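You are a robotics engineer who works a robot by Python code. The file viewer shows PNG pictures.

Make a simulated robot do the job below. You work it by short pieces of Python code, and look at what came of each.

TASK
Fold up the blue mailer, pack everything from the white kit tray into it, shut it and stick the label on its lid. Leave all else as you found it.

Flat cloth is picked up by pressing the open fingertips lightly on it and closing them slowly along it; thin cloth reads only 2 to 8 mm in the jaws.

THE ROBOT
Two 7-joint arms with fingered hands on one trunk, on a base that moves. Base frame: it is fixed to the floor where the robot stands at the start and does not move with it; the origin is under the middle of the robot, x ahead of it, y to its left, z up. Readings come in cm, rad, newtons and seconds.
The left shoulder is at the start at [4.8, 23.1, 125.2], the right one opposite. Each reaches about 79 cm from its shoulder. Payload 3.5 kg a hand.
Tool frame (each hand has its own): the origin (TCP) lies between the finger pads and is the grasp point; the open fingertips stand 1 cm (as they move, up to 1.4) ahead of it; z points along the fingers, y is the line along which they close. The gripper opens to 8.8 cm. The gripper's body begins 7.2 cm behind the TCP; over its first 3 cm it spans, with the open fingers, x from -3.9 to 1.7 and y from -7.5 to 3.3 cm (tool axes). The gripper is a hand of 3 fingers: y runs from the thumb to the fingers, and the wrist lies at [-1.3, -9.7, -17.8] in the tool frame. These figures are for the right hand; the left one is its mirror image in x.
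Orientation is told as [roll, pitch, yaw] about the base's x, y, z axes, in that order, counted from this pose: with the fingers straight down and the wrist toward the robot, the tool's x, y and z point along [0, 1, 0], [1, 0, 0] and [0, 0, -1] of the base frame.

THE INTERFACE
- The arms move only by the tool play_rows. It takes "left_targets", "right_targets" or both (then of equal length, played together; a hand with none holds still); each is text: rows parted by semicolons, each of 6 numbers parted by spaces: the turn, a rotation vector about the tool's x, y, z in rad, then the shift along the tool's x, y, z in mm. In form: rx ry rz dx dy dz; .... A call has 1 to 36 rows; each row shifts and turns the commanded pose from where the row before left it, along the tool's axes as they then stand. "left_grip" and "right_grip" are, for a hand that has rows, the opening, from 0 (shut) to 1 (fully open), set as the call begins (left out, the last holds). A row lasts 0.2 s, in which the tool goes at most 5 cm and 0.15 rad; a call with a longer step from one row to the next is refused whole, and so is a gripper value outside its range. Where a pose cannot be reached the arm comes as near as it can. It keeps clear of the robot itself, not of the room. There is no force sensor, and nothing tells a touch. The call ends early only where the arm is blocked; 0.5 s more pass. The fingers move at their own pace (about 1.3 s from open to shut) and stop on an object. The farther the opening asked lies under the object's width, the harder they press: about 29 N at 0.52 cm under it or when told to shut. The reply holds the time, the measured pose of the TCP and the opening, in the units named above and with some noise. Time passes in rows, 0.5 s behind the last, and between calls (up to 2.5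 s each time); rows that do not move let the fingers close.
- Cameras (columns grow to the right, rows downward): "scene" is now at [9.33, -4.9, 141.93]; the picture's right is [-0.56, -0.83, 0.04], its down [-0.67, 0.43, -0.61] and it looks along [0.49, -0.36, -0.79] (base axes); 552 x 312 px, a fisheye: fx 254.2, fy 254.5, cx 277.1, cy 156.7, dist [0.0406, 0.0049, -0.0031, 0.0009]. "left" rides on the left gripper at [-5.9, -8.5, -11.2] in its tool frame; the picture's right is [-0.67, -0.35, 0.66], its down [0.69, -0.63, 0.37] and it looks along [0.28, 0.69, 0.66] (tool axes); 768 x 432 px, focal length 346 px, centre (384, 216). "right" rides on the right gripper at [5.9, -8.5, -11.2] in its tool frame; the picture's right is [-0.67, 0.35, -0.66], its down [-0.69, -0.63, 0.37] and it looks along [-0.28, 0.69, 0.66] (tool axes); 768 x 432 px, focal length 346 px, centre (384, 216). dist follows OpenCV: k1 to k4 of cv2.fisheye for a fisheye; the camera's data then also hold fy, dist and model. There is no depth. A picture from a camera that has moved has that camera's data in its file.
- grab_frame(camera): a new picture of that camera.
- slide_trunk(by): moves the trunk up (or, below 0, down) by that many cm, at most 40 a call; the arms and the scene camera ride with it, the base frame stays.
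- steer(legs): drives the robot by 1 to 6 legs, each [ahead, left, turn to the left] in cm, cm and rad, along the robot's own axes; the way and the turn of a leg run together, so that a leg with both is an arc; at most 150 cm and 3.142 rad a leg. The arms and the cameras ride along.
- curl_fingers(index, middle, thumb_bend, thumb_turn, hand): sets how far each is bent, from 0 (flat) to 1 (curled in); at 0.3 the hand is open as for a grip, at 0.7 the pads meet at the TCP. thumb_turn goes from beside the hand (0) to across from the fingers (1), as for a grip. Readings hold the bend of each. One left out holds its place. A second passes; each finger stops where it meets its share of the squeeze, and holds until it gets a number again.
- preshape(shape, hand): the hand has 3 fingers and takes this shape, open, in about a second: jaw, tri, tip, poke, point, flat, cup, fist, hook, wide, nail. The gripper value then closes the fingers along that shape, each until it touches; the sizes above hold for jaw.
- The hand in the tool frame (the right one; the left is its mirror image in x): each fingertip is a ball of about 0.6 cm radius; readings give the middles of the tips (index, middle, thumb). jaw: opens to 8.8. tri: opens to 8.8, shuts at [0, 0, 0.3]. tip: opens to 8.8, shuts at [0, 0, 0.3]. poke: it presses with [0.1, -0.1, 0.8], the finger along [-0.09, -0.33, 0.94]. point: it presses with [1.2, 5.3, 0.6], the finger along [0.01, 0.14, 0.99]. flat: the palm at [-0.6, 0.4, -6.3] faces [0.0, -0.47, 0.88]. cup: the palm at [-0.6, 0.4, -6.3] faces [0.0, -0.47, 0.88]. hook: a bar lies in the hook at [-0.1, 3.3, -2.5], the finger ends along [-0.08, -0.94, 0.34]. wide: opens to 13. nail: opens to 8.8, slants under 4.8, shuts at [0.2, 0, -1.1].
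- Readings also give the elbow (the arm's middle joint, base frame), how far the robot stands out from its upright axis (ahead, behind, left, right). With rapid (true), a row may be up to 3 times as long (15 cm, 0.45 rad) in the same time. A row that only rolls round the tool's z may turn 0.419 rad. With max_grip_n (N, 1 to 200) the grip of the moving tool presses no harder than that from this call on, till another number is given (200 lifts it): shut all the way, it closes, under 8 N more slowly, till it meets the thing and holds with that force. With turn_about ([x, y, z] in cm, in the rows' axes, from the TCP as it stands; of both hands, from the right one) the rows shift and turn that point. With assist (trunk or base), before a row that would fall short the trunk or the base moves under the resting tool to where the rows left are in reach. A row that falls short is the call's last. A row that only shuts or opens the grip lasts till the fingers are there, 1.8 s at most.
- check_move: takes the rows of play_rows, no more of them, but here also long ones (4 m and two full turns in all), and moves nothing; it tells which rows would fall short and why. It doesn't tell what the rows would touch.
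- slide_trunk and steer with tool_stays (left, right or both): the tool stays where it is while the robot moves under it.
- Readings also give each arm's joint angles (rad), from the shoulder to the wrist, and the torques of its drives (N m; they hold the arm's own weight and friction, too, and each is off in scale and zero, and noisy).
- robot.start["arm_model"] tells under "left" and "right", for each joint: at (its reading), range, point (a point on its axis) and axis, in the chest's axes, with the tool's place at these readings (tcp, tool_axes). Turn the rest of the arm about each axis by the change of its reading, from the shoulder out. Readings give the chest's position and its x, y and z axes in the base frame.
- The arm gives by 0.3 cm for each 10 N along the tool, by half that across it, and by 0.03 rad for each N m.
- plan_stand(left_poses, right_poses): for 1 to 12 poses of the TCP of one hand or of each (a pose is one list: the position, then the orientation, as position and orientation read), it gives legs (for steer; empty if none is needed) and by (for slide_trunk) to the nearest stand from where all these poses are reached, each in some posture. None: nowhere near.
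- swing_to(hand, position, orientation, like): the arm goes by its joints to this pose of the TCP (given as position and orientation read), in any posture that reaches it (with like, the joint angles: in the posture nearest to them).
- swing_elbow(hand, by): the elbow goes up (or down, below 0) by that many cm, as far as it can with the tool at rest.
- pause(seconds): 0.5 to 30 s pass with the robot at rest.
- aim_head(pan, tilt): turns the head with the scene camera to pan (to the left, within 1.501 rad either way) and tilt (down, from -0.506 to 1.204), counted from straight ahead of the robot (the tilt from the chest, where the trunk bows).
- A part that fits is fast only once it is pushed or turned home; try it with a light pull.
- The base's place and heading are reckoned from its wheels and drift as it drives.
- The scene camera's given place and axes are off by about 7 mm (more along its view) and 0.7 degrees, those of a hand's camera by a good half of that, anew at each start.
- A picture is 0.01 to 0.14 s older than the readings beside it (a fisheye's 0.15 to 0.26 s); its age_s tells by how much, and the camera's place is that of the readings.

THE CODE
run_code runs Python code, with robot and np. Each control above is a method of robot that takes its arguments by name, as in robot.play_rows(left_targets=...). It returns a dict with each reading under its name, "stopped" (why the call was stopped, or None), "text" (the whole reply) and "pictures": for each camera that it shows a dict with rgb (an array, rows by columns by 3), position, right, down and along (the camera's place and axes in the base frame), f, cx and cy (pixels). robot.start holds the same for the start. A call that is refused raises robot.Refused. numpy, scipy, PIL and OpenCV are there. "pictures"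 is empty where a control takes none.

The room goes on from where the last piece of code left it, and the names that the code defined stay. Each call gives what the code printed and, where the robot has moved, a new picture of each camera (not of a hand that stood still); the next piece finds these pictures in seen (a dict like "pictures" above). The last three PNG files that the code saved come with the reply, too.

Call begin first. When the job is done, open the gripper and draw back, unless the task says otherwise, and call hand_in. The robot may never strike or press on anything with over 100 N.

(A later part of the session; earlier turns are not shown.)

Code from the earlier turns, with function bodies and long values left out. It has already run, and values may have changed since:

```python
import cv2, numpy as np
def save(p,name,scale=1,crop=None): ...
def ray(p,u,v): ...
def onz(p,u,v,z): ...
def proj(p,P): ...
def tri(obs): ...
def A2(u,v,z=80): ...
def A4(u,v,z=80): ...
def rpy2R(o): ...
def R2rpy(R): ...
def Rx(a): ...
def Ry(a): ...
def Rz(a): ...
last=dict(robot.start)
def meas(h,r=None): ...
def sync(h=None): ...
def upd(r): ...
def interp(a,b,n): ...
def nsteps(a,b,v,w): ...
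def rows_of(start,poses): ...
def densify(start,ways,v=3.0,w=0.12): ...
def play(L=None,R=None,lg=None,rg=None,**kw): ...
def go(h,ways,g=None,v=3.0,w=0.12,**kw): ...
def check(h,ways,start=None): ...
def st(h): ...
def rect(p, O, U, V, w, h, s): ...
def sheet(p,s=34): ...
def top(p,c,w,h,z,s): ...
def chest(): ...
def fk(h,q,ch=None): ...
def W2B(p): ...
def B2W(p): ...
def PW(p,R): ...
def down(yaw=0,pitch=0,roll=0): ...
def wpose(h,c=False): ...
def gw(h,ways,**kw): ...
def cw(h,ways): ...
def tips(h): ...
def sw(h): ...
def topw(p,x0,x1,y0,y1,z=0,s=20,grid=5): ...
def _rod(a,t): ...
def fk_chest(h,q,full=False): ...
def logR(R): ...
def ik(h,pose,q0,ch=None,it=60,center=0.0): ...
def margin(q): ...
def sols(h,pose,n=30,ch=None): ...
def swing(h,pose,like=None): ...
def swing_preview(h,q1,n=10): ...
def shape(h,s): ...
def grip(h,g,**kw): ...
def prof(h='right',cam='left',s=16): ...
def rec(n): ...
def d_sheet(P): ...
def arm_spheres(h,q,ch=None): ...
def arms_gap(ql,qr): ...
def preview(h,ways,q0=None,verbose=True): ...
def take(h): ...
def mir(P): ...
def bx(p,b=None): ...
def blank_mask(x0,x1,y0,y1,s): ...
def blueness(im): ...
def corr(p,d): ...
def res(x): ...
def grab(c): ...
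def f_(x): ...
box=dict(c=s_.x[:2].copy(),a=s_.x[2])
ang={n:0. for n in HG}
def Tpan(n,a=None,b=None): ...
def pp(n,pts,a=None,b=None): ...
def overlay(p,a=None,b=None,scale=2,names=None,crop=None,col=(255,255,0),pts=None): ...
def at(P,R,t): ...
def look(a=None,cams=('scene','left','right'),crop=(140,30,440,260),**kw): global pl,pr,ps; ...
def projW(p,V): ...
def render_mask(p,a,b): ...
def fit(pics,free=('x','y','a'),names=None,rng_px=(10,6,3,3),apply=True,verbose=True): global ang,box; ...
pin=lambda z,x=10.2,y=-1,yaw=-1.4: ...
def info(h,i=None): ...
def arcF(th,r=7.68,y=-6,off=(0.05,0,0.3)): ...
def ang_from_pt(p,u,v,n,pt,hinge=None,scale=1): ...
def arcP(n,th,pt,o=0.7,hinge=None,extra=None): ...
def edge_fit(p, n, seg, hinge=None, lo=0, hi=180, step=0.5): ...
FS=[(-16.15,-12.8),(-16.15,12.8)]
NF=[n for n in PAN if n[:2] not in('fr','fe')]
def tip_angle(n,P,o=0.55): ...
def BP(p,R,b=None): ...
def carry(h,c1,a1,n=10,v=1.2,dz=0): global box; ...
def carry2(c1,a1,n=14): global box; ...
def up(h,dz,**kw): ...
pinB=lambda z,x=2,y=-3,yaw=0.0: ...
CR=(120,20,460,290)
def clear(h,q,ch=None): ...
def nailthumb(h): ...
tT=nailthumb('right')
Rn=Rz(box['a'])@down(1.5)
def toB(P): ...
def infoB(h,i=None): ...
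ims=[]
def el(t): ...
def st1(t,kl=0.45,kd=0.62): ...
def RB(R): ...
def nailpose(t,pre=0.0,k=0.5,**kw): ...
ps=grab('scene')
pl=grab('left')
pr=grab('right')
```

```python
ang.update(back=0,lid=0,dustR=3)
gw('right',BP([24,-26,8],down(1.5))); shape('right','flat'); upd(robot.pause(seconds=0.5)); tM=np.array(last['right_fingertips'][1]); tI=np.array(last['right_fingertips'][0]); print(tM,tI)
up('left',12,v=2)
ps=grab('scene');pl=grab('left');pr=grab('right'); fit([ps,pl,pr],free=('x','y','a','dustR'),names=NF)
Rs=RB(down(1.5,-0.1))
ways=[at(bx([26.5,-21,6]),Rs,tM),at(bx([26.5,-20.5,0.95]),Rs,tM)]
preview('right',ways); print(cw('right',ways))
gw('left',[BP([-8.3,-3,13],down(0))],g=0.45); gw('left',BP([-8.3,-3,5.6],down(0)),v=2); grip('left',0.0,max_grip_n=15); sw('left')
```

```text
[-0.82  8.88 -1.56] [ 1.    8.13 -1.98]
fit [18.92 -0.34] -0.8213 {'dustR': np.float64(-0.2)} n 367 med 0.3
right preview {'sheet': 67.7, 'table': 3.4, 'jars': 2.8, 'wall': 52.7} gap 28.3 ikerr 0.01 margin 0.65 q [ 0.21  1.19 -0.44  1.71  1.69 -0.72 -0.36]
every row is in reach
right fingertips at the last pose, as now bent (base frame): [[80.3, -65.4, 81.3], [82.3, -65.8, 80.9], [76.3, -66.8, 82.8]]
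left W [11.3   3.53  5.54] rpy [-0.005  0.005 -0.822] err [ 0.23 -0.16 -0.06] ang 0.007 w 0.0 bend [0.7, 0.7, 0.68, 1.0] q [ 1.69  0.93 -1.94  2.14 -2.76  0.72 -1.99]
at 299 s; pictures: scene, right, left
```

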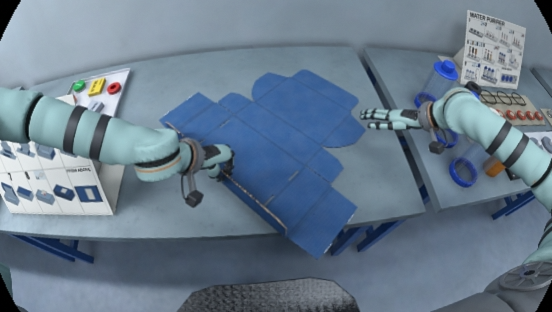

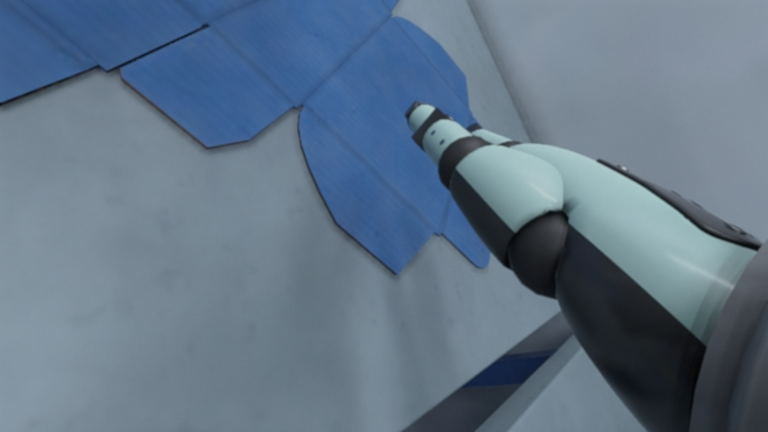

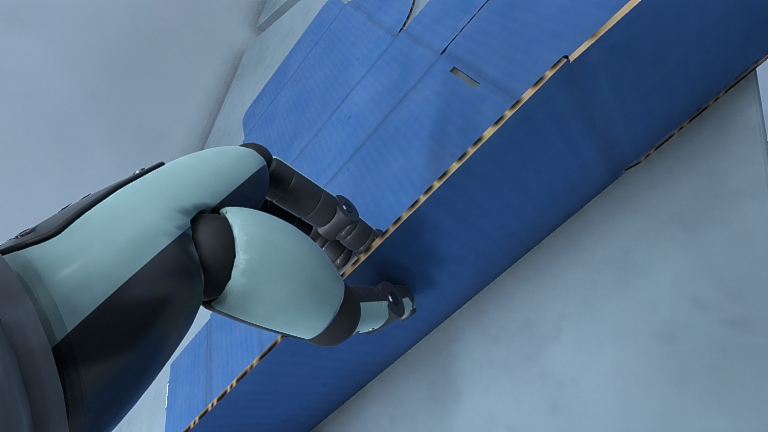

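```python
Rs=RB(down(1.25,-0.08))
ways=[at(bx([26,-22,6]),Rs,tM),at(bx([26,-21,0.95]),Rs,tM)]
preview('right',ways)
gw('right',ways,v=2); print(clear('right',last['right_joint angles'])); infoB('right')
gw('left',BP([-8.3+2.0,-3,15.4],down(0,0.15)),v=1.2); sw('left')
look(crop=CR,cams=('right',))
```

```text
right preview {'sheet': 66.3, 'table': 3.6, 'jars': 6.6, 'wall': 53.6} gap 34.0 ikerr 0.01 margin 0.46 q [ 0.15  1.24 -0.46  1.94  1.1  -0.69  0.41]
{'sheet': np.float64(66.1), 'table': np.float64(3.6), 'jars': np.float64(6.9), 'wall': np.float64(55.1)}
right errB [-0.08  0.1  -0.29] tipB [[23.94, -21.05, 1.04], [25.93, -20.9, 0.62], [20.69, -23.57, 2.66]] tq [5.14, 9.76, 4.95, 2.87, -0.11, 0.36, 0.11]
left W [12.57  2.01 15.3 ] rpy [-0.     0.15  -0.819] err [ 0.14 -0.22 -0.1 ] ang 0.002 w 0.0 bend [0.69, 0.71, 0.69, 1.0] q [ 2.12  0.88 -2.04  2.09 -1.99  0.64 -2.33]
at 304 s; pictures: scene, right, left, c.png
```

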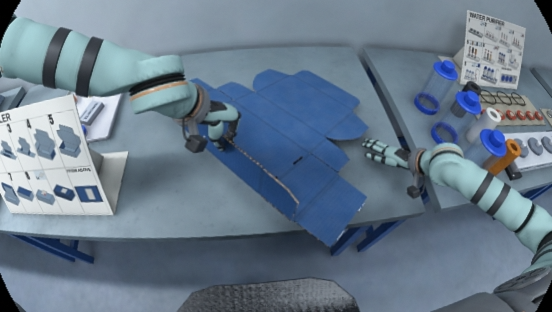

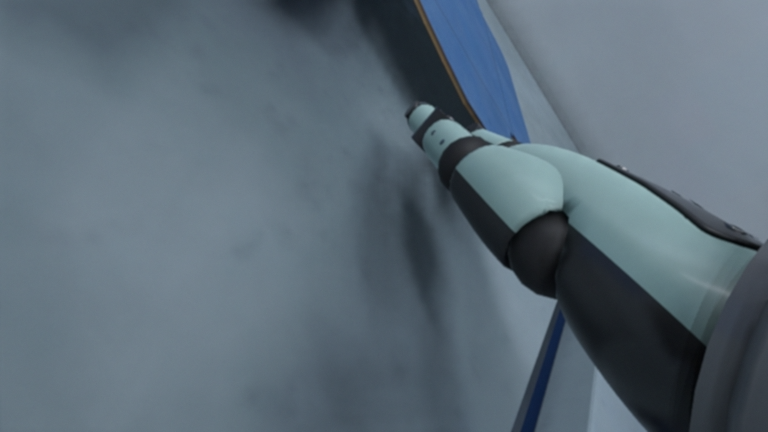

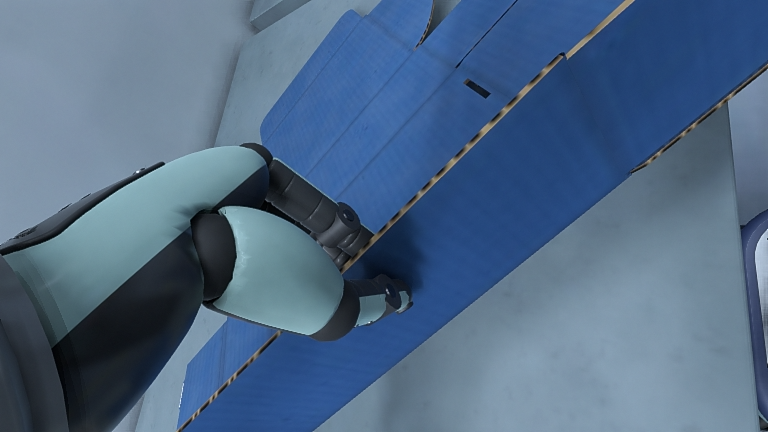

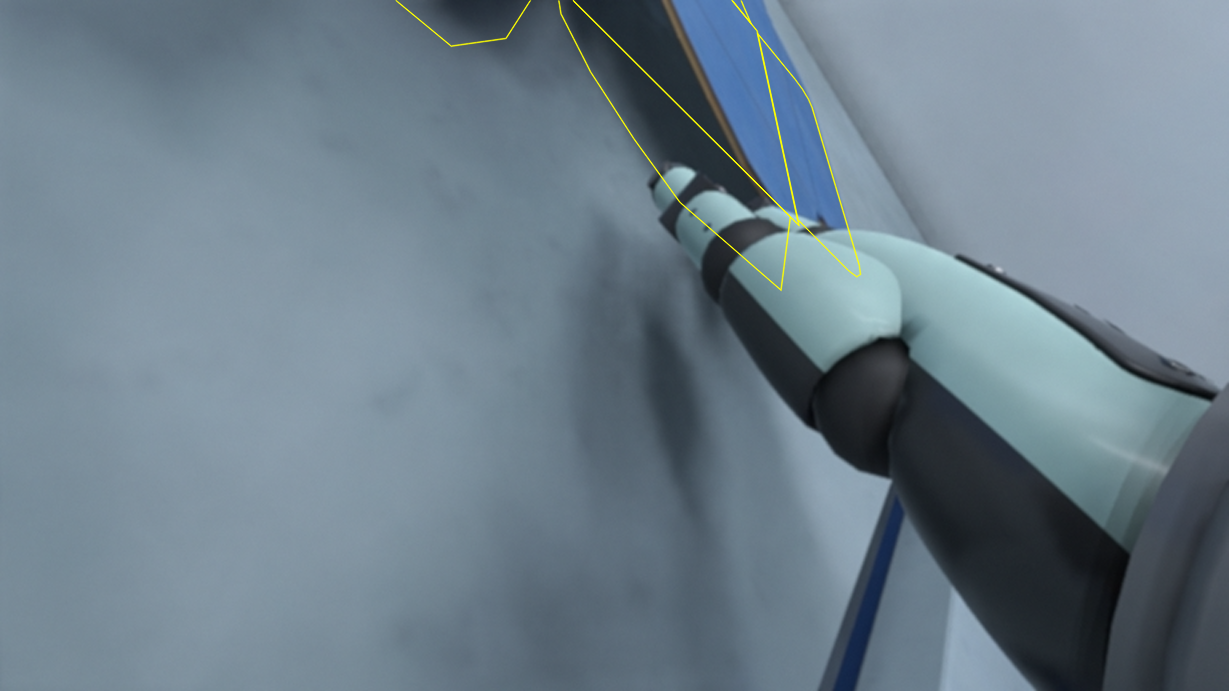

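```python
gw('right',at(bx([26.3,-16.0,1.0]),Rs,tM),v=1.0); infoB('right')
gw('left',BP([-8.3,-3,5.7],down(0)),v=1.2); grip('left',0.45,max_grip_n=200)
up('left',8,v=2)
ang.update(back=2,lid=2,dustR=8)
ps=grab('scene');pl=grab('left');pr=grab('right'); fit([ps,pl,pr],free=('x','y','a','back','lid','dustR'),names=NF)
gw('left',[pinB(13.5,1.5,-4),pinB(2.5,1.5,-4)],v=2.5); gw('left',pinB(0.8,1.5,-4),v=0.6); infoB('left')
ps=grab('scene');pl=grab('left');pr=grab('right'); fit([ps,pl,pr],free=('x','y','a','back','lid','dustR'),names=NF)
look(crop=CR,cams=('scene','left'))
```

```text
right errB [-0.08  0.2  -0.13] tipB [[24.25, -15.95, 1.25], [26.23, -15.8, 0.83], [20.99, -18.47, 2.87]] tq [7.37, 9.15, 4.95, 3.18, -0.06, 0.46, 0.06]
fit [19.2   0.56] -0.7017 {'back': np.float64(0.3), 'lid': np.float64(-0.1), 'dustR': np.float64(0.2)} n 377 med 0.32
left errB [ 0.26 -0.07  0.48] tipB [[4.21, -4.53, 0.99], [4.34, -3.2, 0.9], [-0.94, -3.96, 1.05]] tq [7.56, 0.66, 1.02, 1.29, 0.32, 0.02, 0.04]
fit [19.26  0.52] -0.7016 {'back': np.float64(-0.3), 'lid': np.float64(0.7), 'dustR': np.float64(0.0)} n 287 med 0.32
at 314 s; pictures: scene, right, left, a.png, b.png
```

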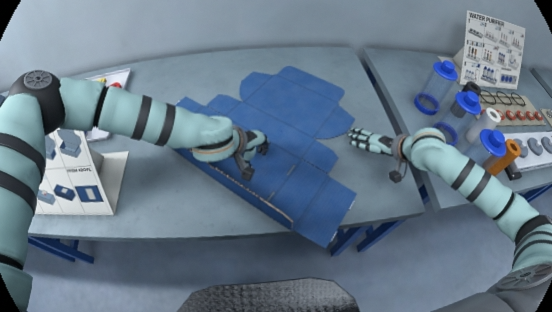

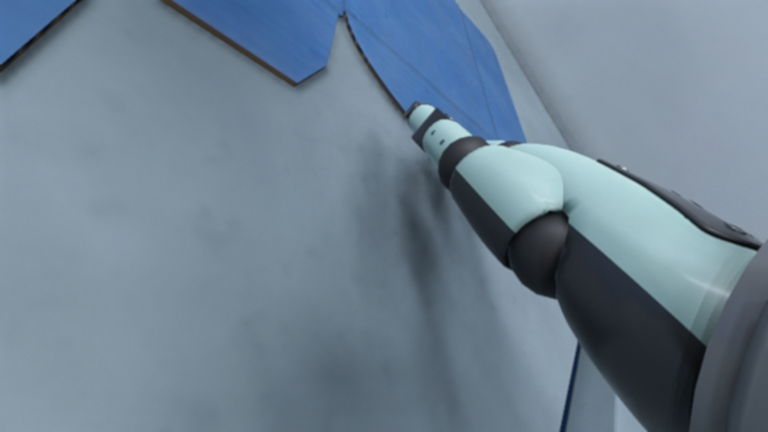

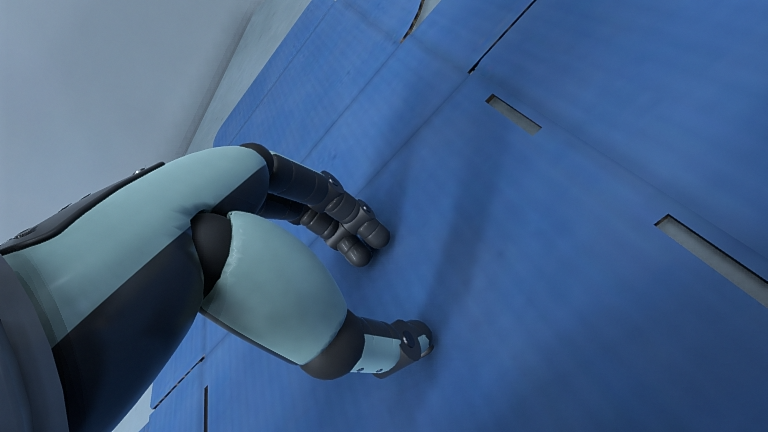

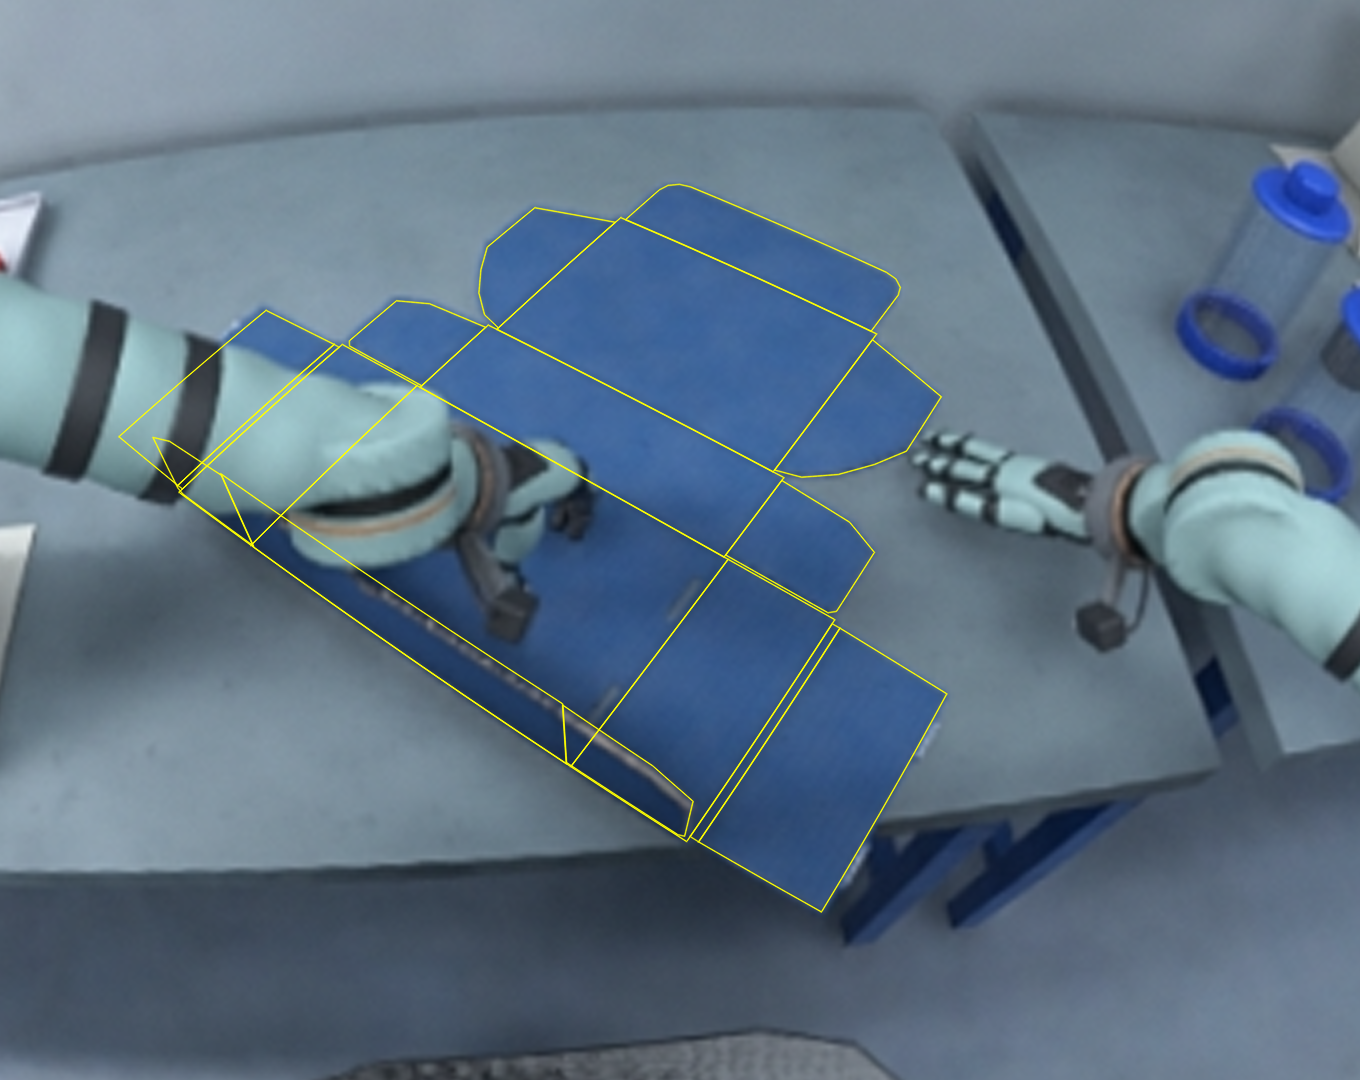

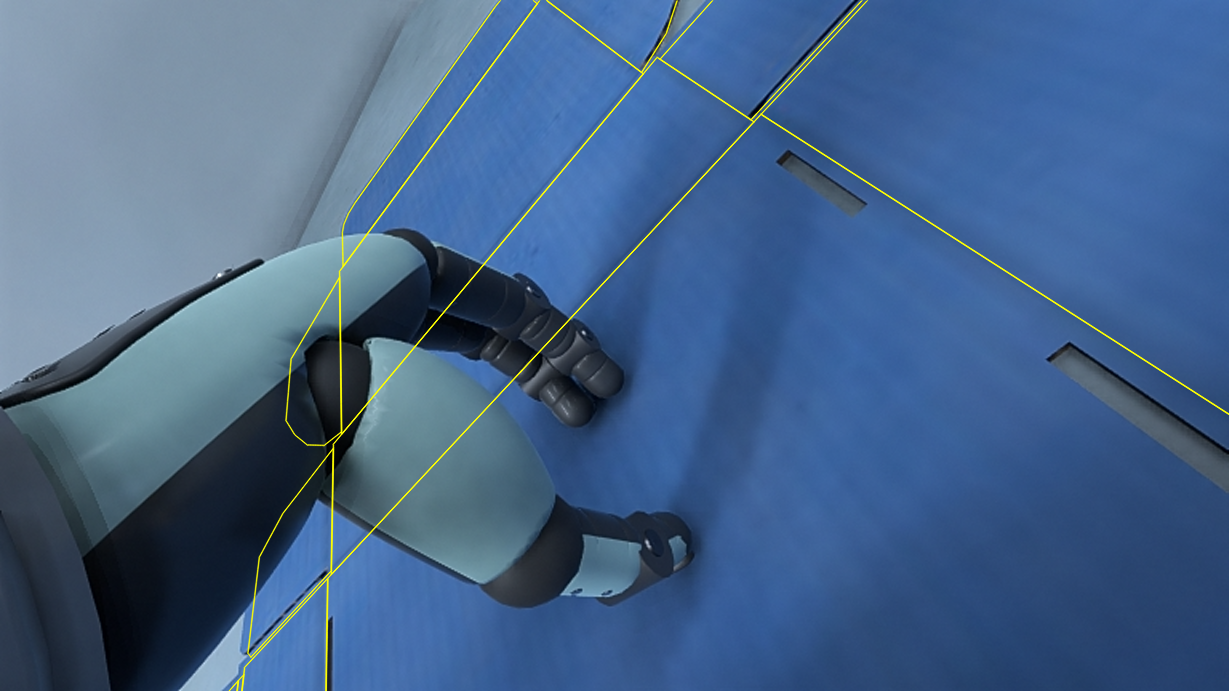

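```python
ang.update(back=0,lid=0,dustR=0); t=edge_fit(ps,'front',FS); print(t); ang['front']=t[0]
up('left',12,v=2.5)
Rs=RB(down(1.3,-0.24))
ways=[at(bx([24,-23,3]),Rs,tM),at(bx([23.7,-21.5,1.0]),Rs,tM)]
preview('right',ways); gw('right',ways,v=1.5); print(clear('right',last['right_joint angles'])); infoB('right')
gw('left',[BP([-8.5,-3,13],down(0))],g=0.45); gw('left',BP([-8.5,-3,5.6],down(0)),v=2); grip('left',0.0,max_grip_n=15)
gw('left',[BP([-8.5+1.4,-3,12.4],down(0,0.14)),BP([-8.5+3.7,-3,19.4],down(0,0.28))],v=1.2); sw('left')
pr=grab('right'); save(pr,'b.png',1.5)
gw('right',at(bx([23.8,-14.8,1.0]),Rs,tM),v=1.0); infoB('right')
ps=grab('scene'); save(ps,'a.png',4,CR)
```

```text
(np.float64(89.0), 0.066)
right preview {'sheet': 65.8, 'table': 2.3, 'jars': 4.1, 'wall': 52.3} gap 29.3 ikerr 0.0 margin 0.66 q [ 0.26  1.21 -0.58  1.77  1.46 -0.41 -0.2 ]
{'sheet': np.float64(66.6), 'table': np.float64(2.4), 'jars': np.float64(5.3), 'wall': np.float64(52.9)}
right errB [-0.05 -0.   -0.14] tipB [[21.59, -22.1, 0.64], [23.65, -21.42, 0.99], [18.47, -24.67, 2.15]] tq [6.23, 9.92, 4.95, 2.47, -0.01, 0.54, 0.13]
left W [13.81  1.43 19.15] rpy [-0.006  0.278 -0.706] err [ 0.15  0.11 -0.25] ang 0.007 w 0.17 bend [0.71, 0.71, 0.67, 1.0] q [ 2.15  0.85 -1.94  1.95 -1.68  0.87 -2.6 ]
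right errB [ 0.02  0.02 -0.01] tipB [[21.75, -15.37, 0.76], [23.82, -14.69, 1.1], [18.64, -17.94, 2.27]] tq [7.87, 9.45, 5.07, 3.26, -0.01, 0.57, 0.07]
at 327 s; pictures: scene, right, left, b.png, a.png
```

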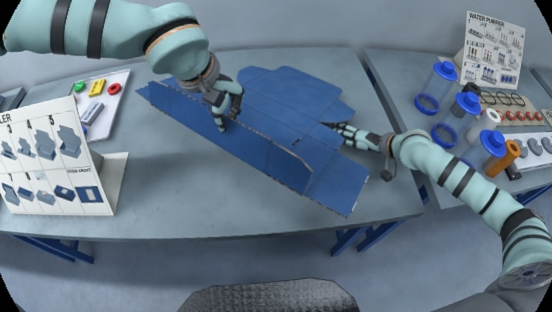

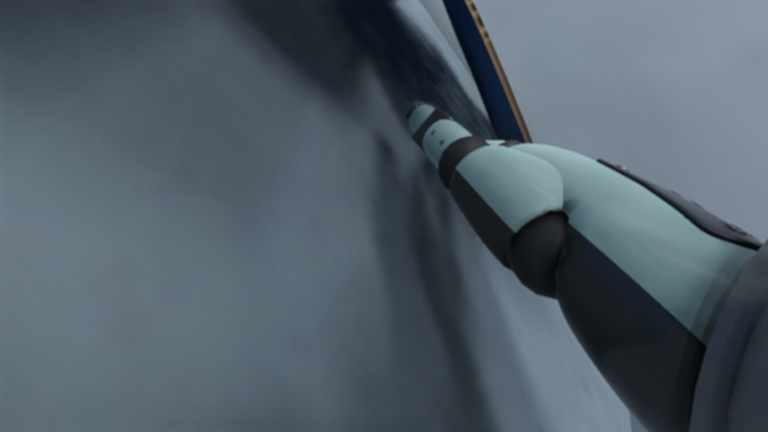

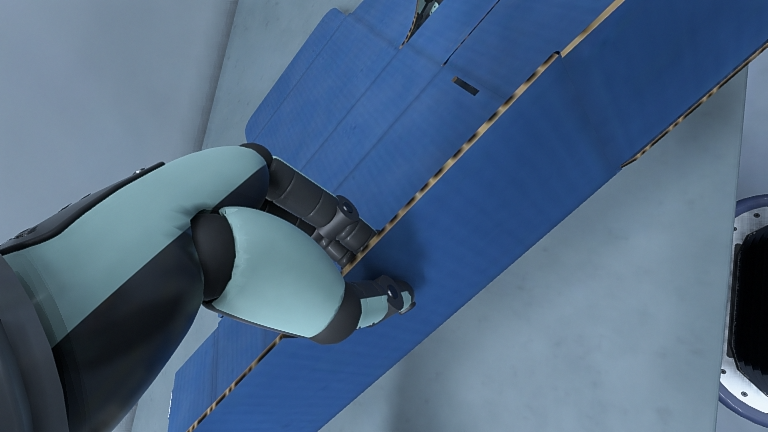

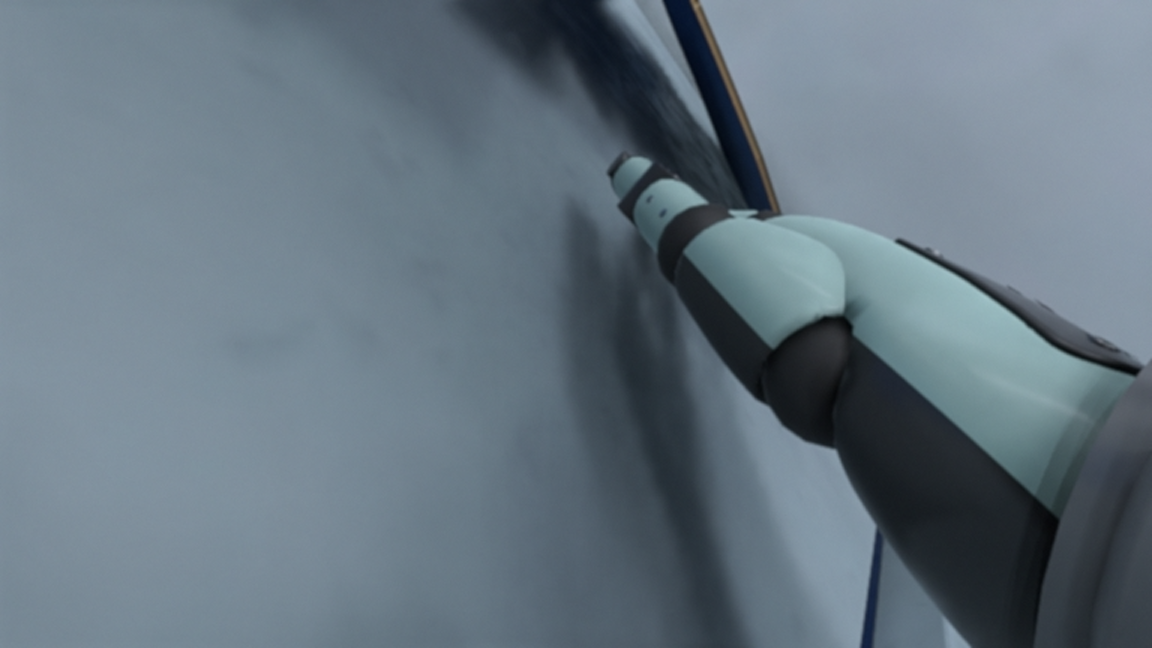

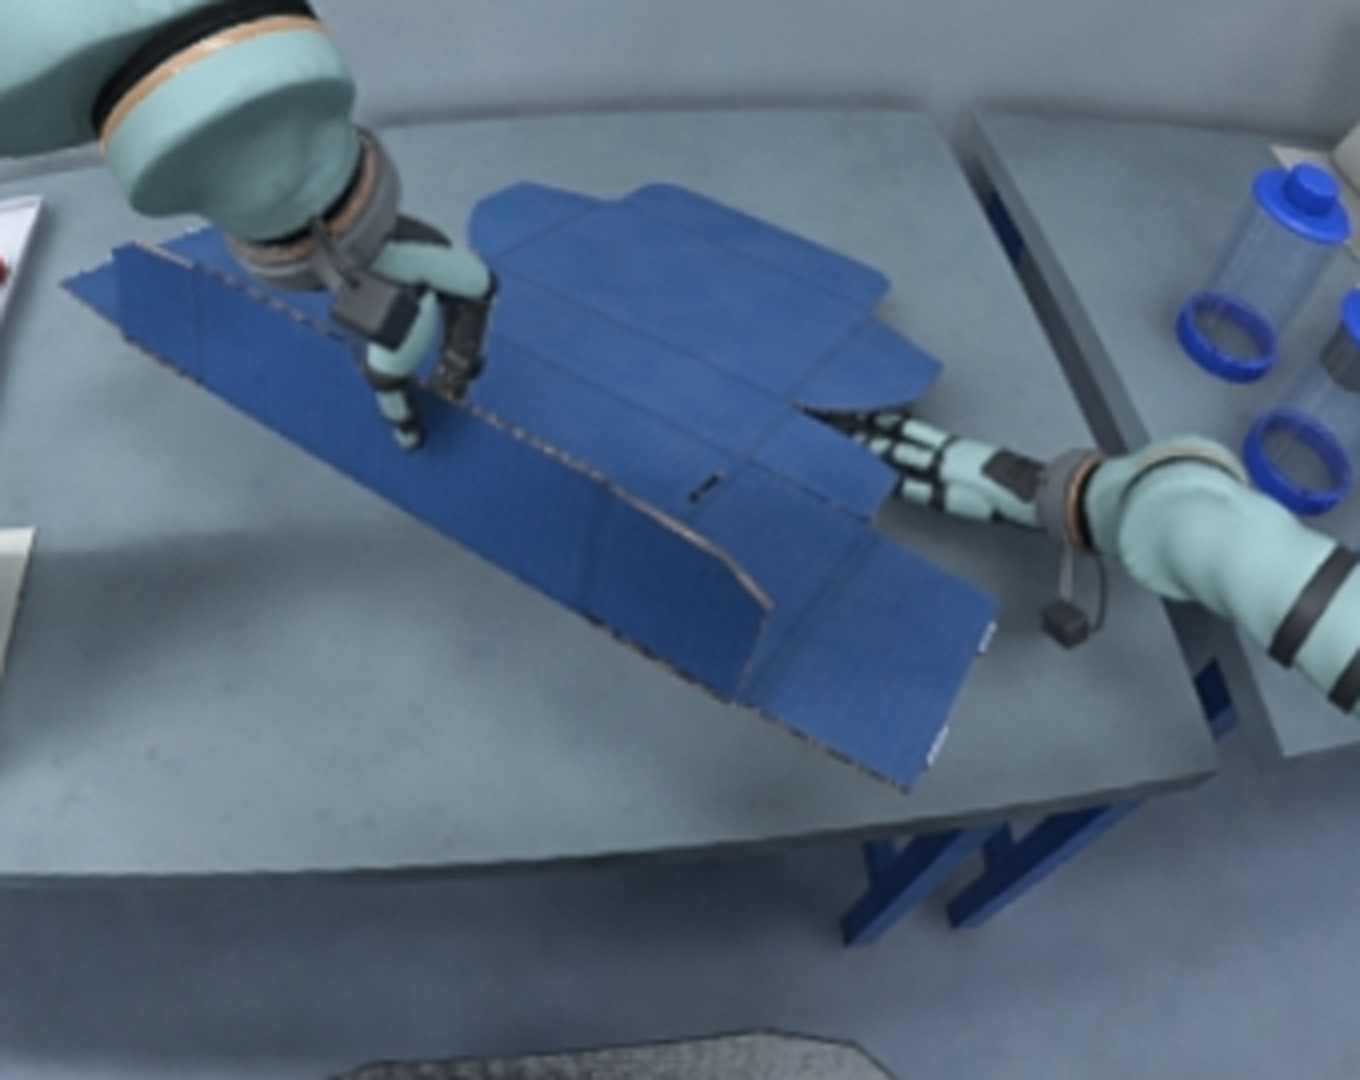

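```python
gw('right',at(bx([25.3,-12.8,1.05]),Rs,tM),v=1.0); infoB('right')
gw('left',[BP([-8.5+1.4,-3,12.4],down(0,0.14)),BP([-8.5,-3,5.7],down(0,-0.05))],v=1.2); grip('left',0.45,max_grip_n=200)
up('left',8,v=2)
gw('left',[pinB(13.5,1.5,-4),pinB(4,1.5,-4)],v=2.5); gw('left',pinB(0.8,1.5,-4),v=0.6); infoB('left')
ang.update(back=6,lid=2,dustR=8)
ps=grab('scene');pl=grab('left');pr=grab('right'); fit([ps,pl,pr],free=('x','y','a','back','lid','dustR'),names=NF)
look(crop=CR,cams=('scene','left'))
```

```text
right errB [-0.04  0.07 -0.08] tipB [[23.2, -13.32, 0.74], [25.26, -12.64, 1.08], [20.09, -15.89, 2.25]] tq [9.02, 8.51, 5.07, 3.35, 0.01, 0.56, 0.12]
left errB [0.3  0.01 0.38] tipB [[4.33, -4.48, 0.85], [4.39, -3.12, 0.84], [-0.87, -4.13, 0.97]] tq [8.13, 2.29, 1.88, 0.54, 0.17, 0.41, -0.1]
fit [21.05  1.33] -0.8042 {'back': np.float64(12.5), 'lid': np.float64(-5.0), 'dustR': np.float64(-2.7)} n 45 med 0.42
at 338 s; pictures: scene, right, left, a.png, b.png
```

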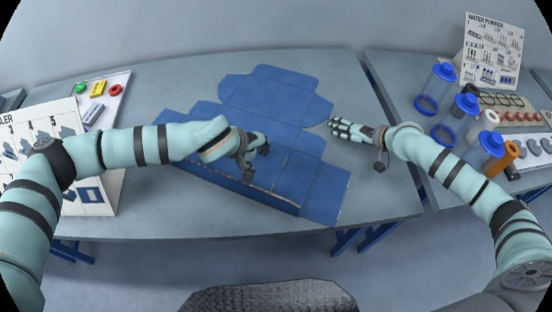

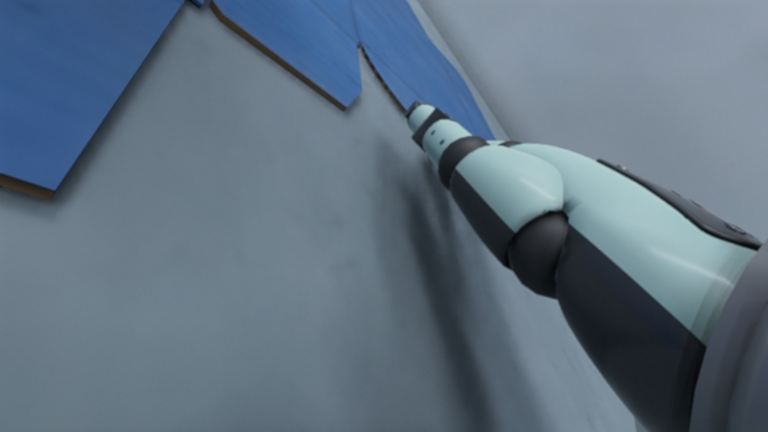

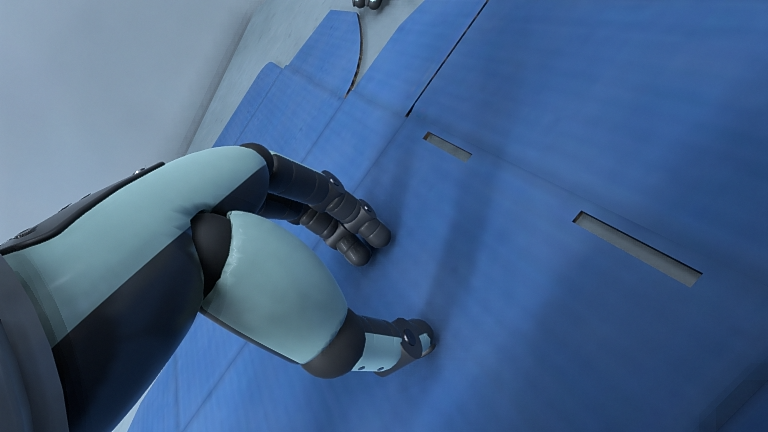

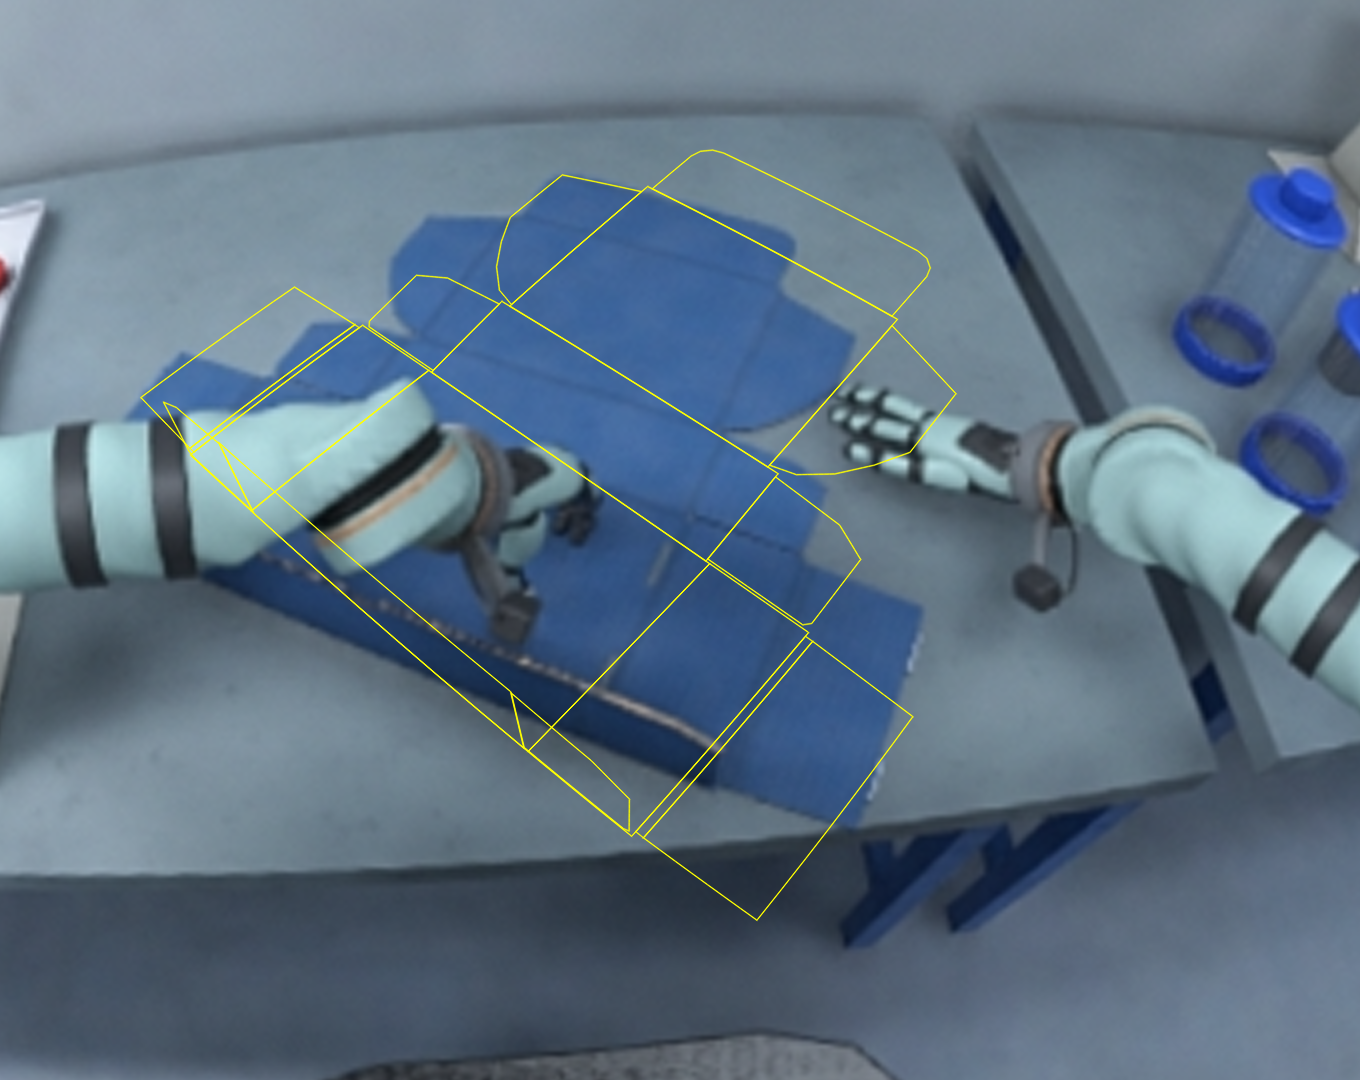

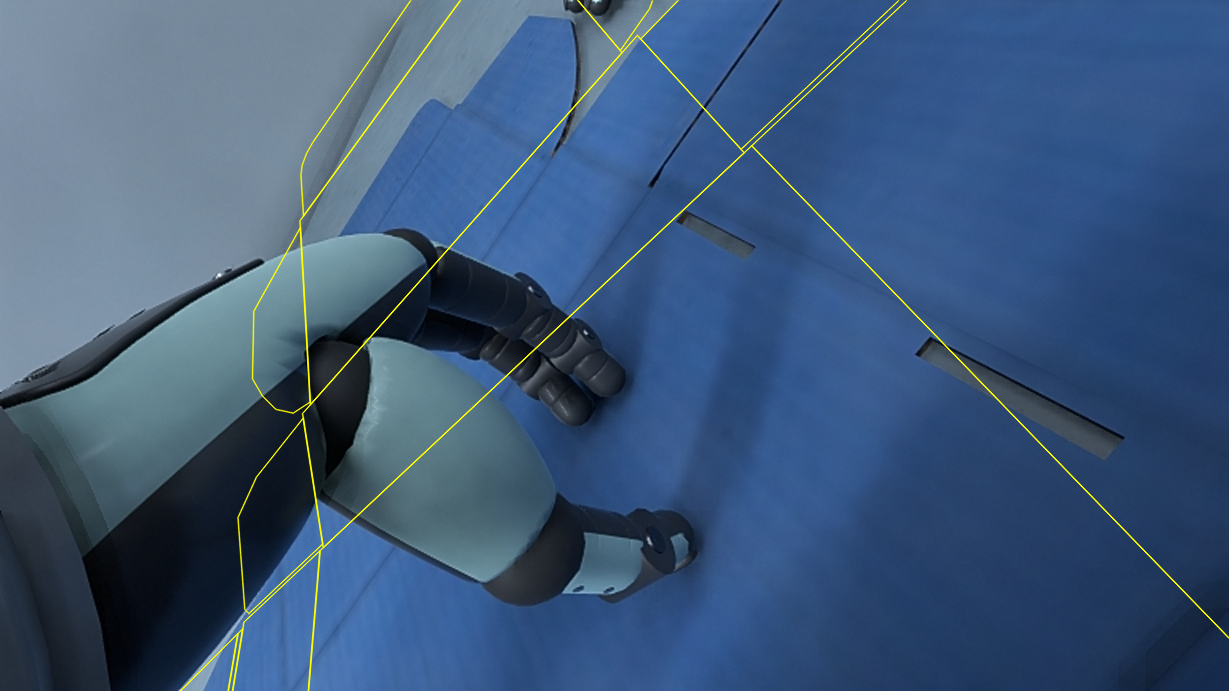

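```python
ang.update(back=0,lid=0,dustR=0); box=dict(c=np.array([20.,2.]),a=-0.45)
print(clear('left',last['left_joint angles'])); sw('left')
up('left',12,v=2.5); up('right',12)
ps=grab('scene');pl=grab('left');pr=grab('right'); fit([ps],names=NF,rng_px=(20,14,8,4)); fit([ps,pl,pr],names=NF); print(edge_fit(ps,'front',FS),edge_fit(pl,'front',FS))
look(crop=CR,cams=('scene',))
```

```text
{'sheet': np.float64(9.2), 'table': np.float64(6.3), 'jars': np.float64(49.5), 'wall': np.float64(49.7)}
left W [18.06 -3.69  1.18] rpy [-0.004 -0.002 -0.705] err [ 0.23 -0.19  0.38] ang 0.006 w 4.01 bend [0.53, 0.52, 0.5, 1.0] q [ 1.24  0.63 -1.42  1.71 -2.7   1.   -2.51]
fit [19.87  2.34] -0.4972 {} n 211 med 0.17
fit [19.75  2.29] -0.4966 {} n 420 med 0.45
(np.float64(89.5), 0.113) (np.float64(96.0), -0.0)
at 341 s; pictures: scene, right, left, a.png
```

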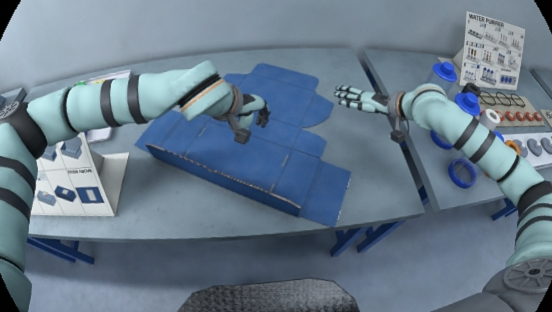

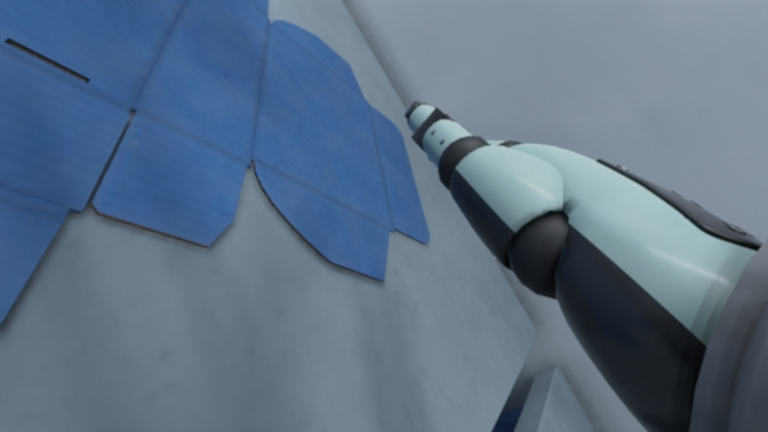

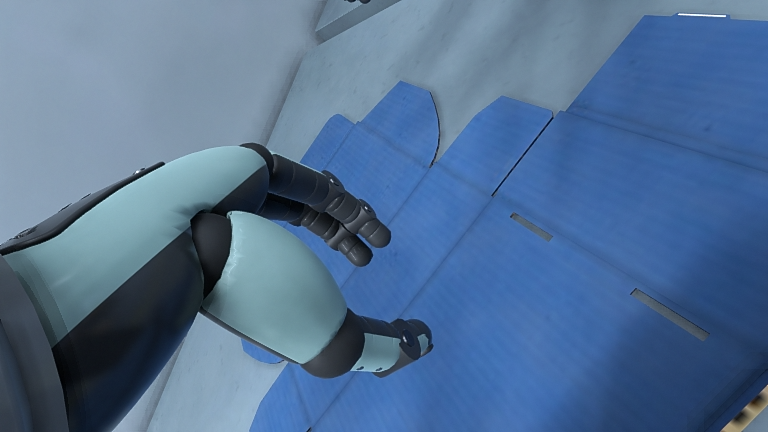

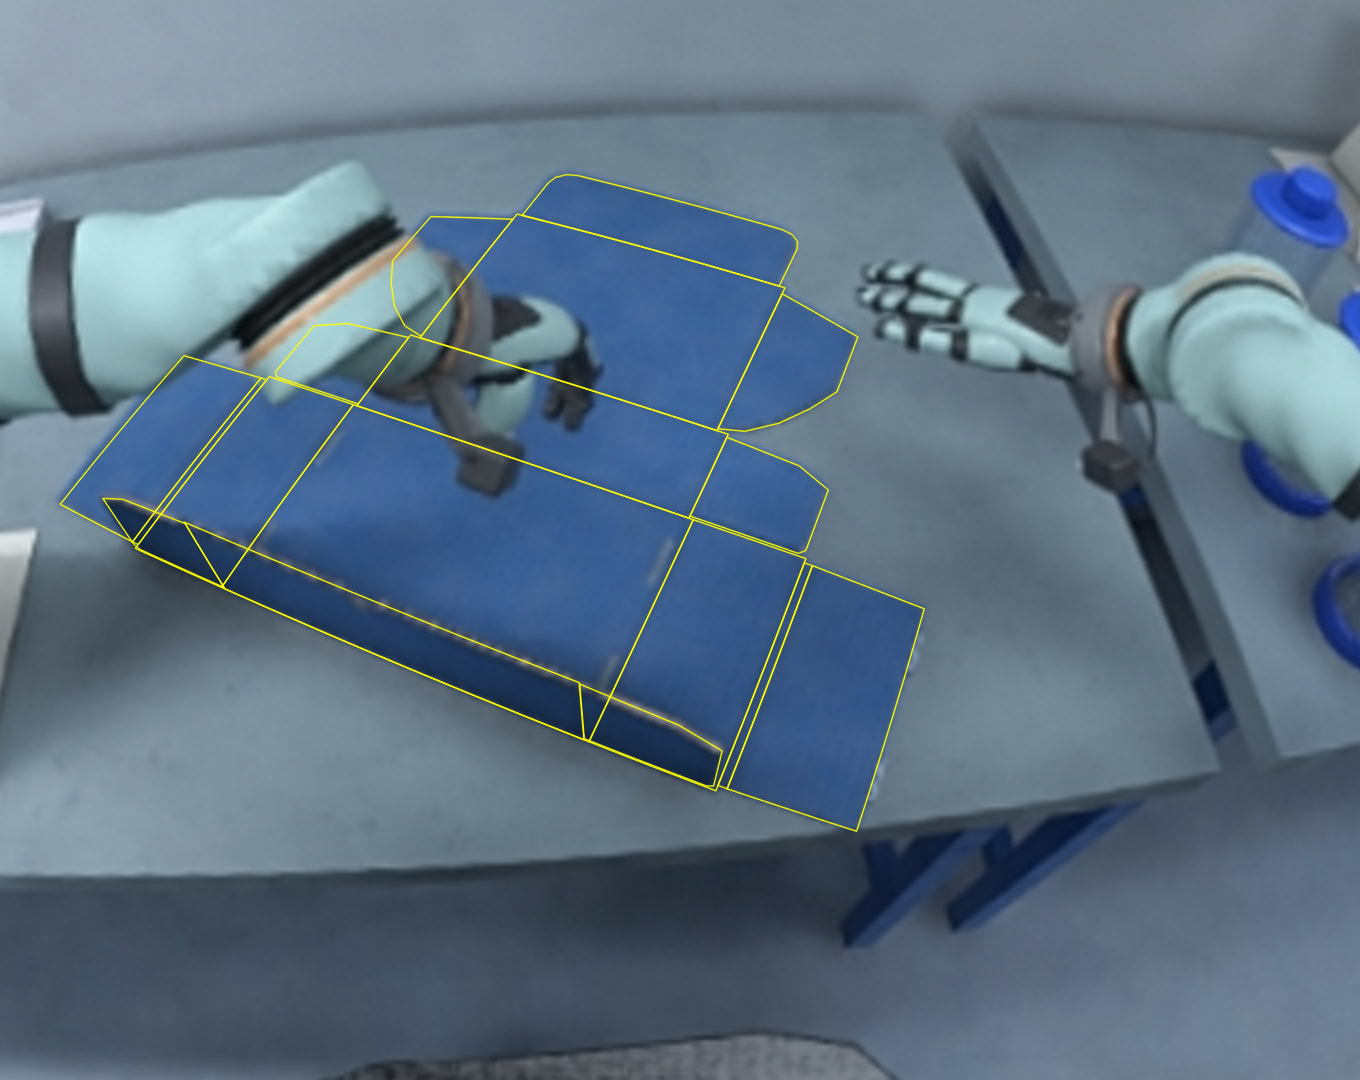

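```python
shape('right','jaw')
wl=[BP([-8.5,3.2,14],down(0.0)),BP([-8.5,3.2,5.4],down(0.0))]; wr=[BP([-8.4,-11,15],down(0.55)),BP([-8.4,-11,4.5],down(0.55))]
preview('left',wl); preview('right',wr); print(cw('right',wr))
gw('left',wl[0],g=0.45); gw('left',wl[1],v=2); grip('left',0.0,max_grip_n=15)
gw('right',wr[0],g=0.45); gw('right',wr[1],v=2); grip('right',0.06,max_grip_n=5)
ps=grab('scene');pl=grab('left');pr=grab('right'); fit([ps,pl,pr],names=NF)
r=carry2((19,-0.5),-0.85,10); sw('left'); sw('right')
grip('right',0.4,max_grip_n=200); up('right',10); gw('right',([10,-24,16],down(0.5)))
ps=grab('scene');pl=grab('left');pr=grab('right'); fit([ps,pl,pr],names=NF,rng_px=(14,10,6,3))
shape('right','nail'); grip('right',0.4); upd(robot.curl_fingers(index=0.1,middle=0.1,hand='right')); upd(robot.pause(seconds=0.5)); print(last['right_fingertips'],last['right_bend'])
look(crop=CR,cams=('scene',))
```

```text
left preview {'sheet': 12.1, 'table': 10.2, 'jars': 52.6, 'wall': 50.8} gap 24.3 ikerr 0.0 margin 0.03 q [ 1.17  1.05 -1.38  2.15 -2.83  1.14 -2.33]
right preview {'sheet': 31.6, 'table': 9.3, 'jars': 6.9, 'wall': 47.7} gap -2.3 ikerr 0.02 margin 0.18 q [ 0.85  0.42 -1.13  2.14  1.03 -2.29  2.22]
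every row is in reach
right fingertips at the last pose, as now bent (base frame): [[64.1, -38.5, 84.3], [65.0, -39.7, 84.2], [55.3, -41.1, 84.2]]
fit [19.78  2.47] -0.5028 {} n 323 med 0.53
left W [15.78  7.85  5.25] rpy [-0.007 -0.004 -0.842] err [ 0.13  0.03 -0.15] ang 0.008 w 0.16 bend [0.71, 0.71, 0.68, 1.0] q [ 1.25  1.05 -1.44  1.99 -2.42  0.8  -2.73]
right W [ 4.99 -1.55  4.5 ] rpy [-0.002  0.    -0.292] err [-0.12  0.14  0.  ] ang 0.003 w 0.48 bend [0.67, 0.7, 0.67, 1.0] q [ 0.45 -0.03 -0.9   2.03  0.72 -2.72  2.26]
fit [21.57  0.5 ] -0.8888 {} n 60 med 0.97
[[0.71, 6.26, -0.58], [-0.86, 4.66, -0.53], [0.11, -2.38, -1.15]] [0.21, 0.34, 0.43, 1.0]
at 366 s; pictures: scene, right, left, a.png
```

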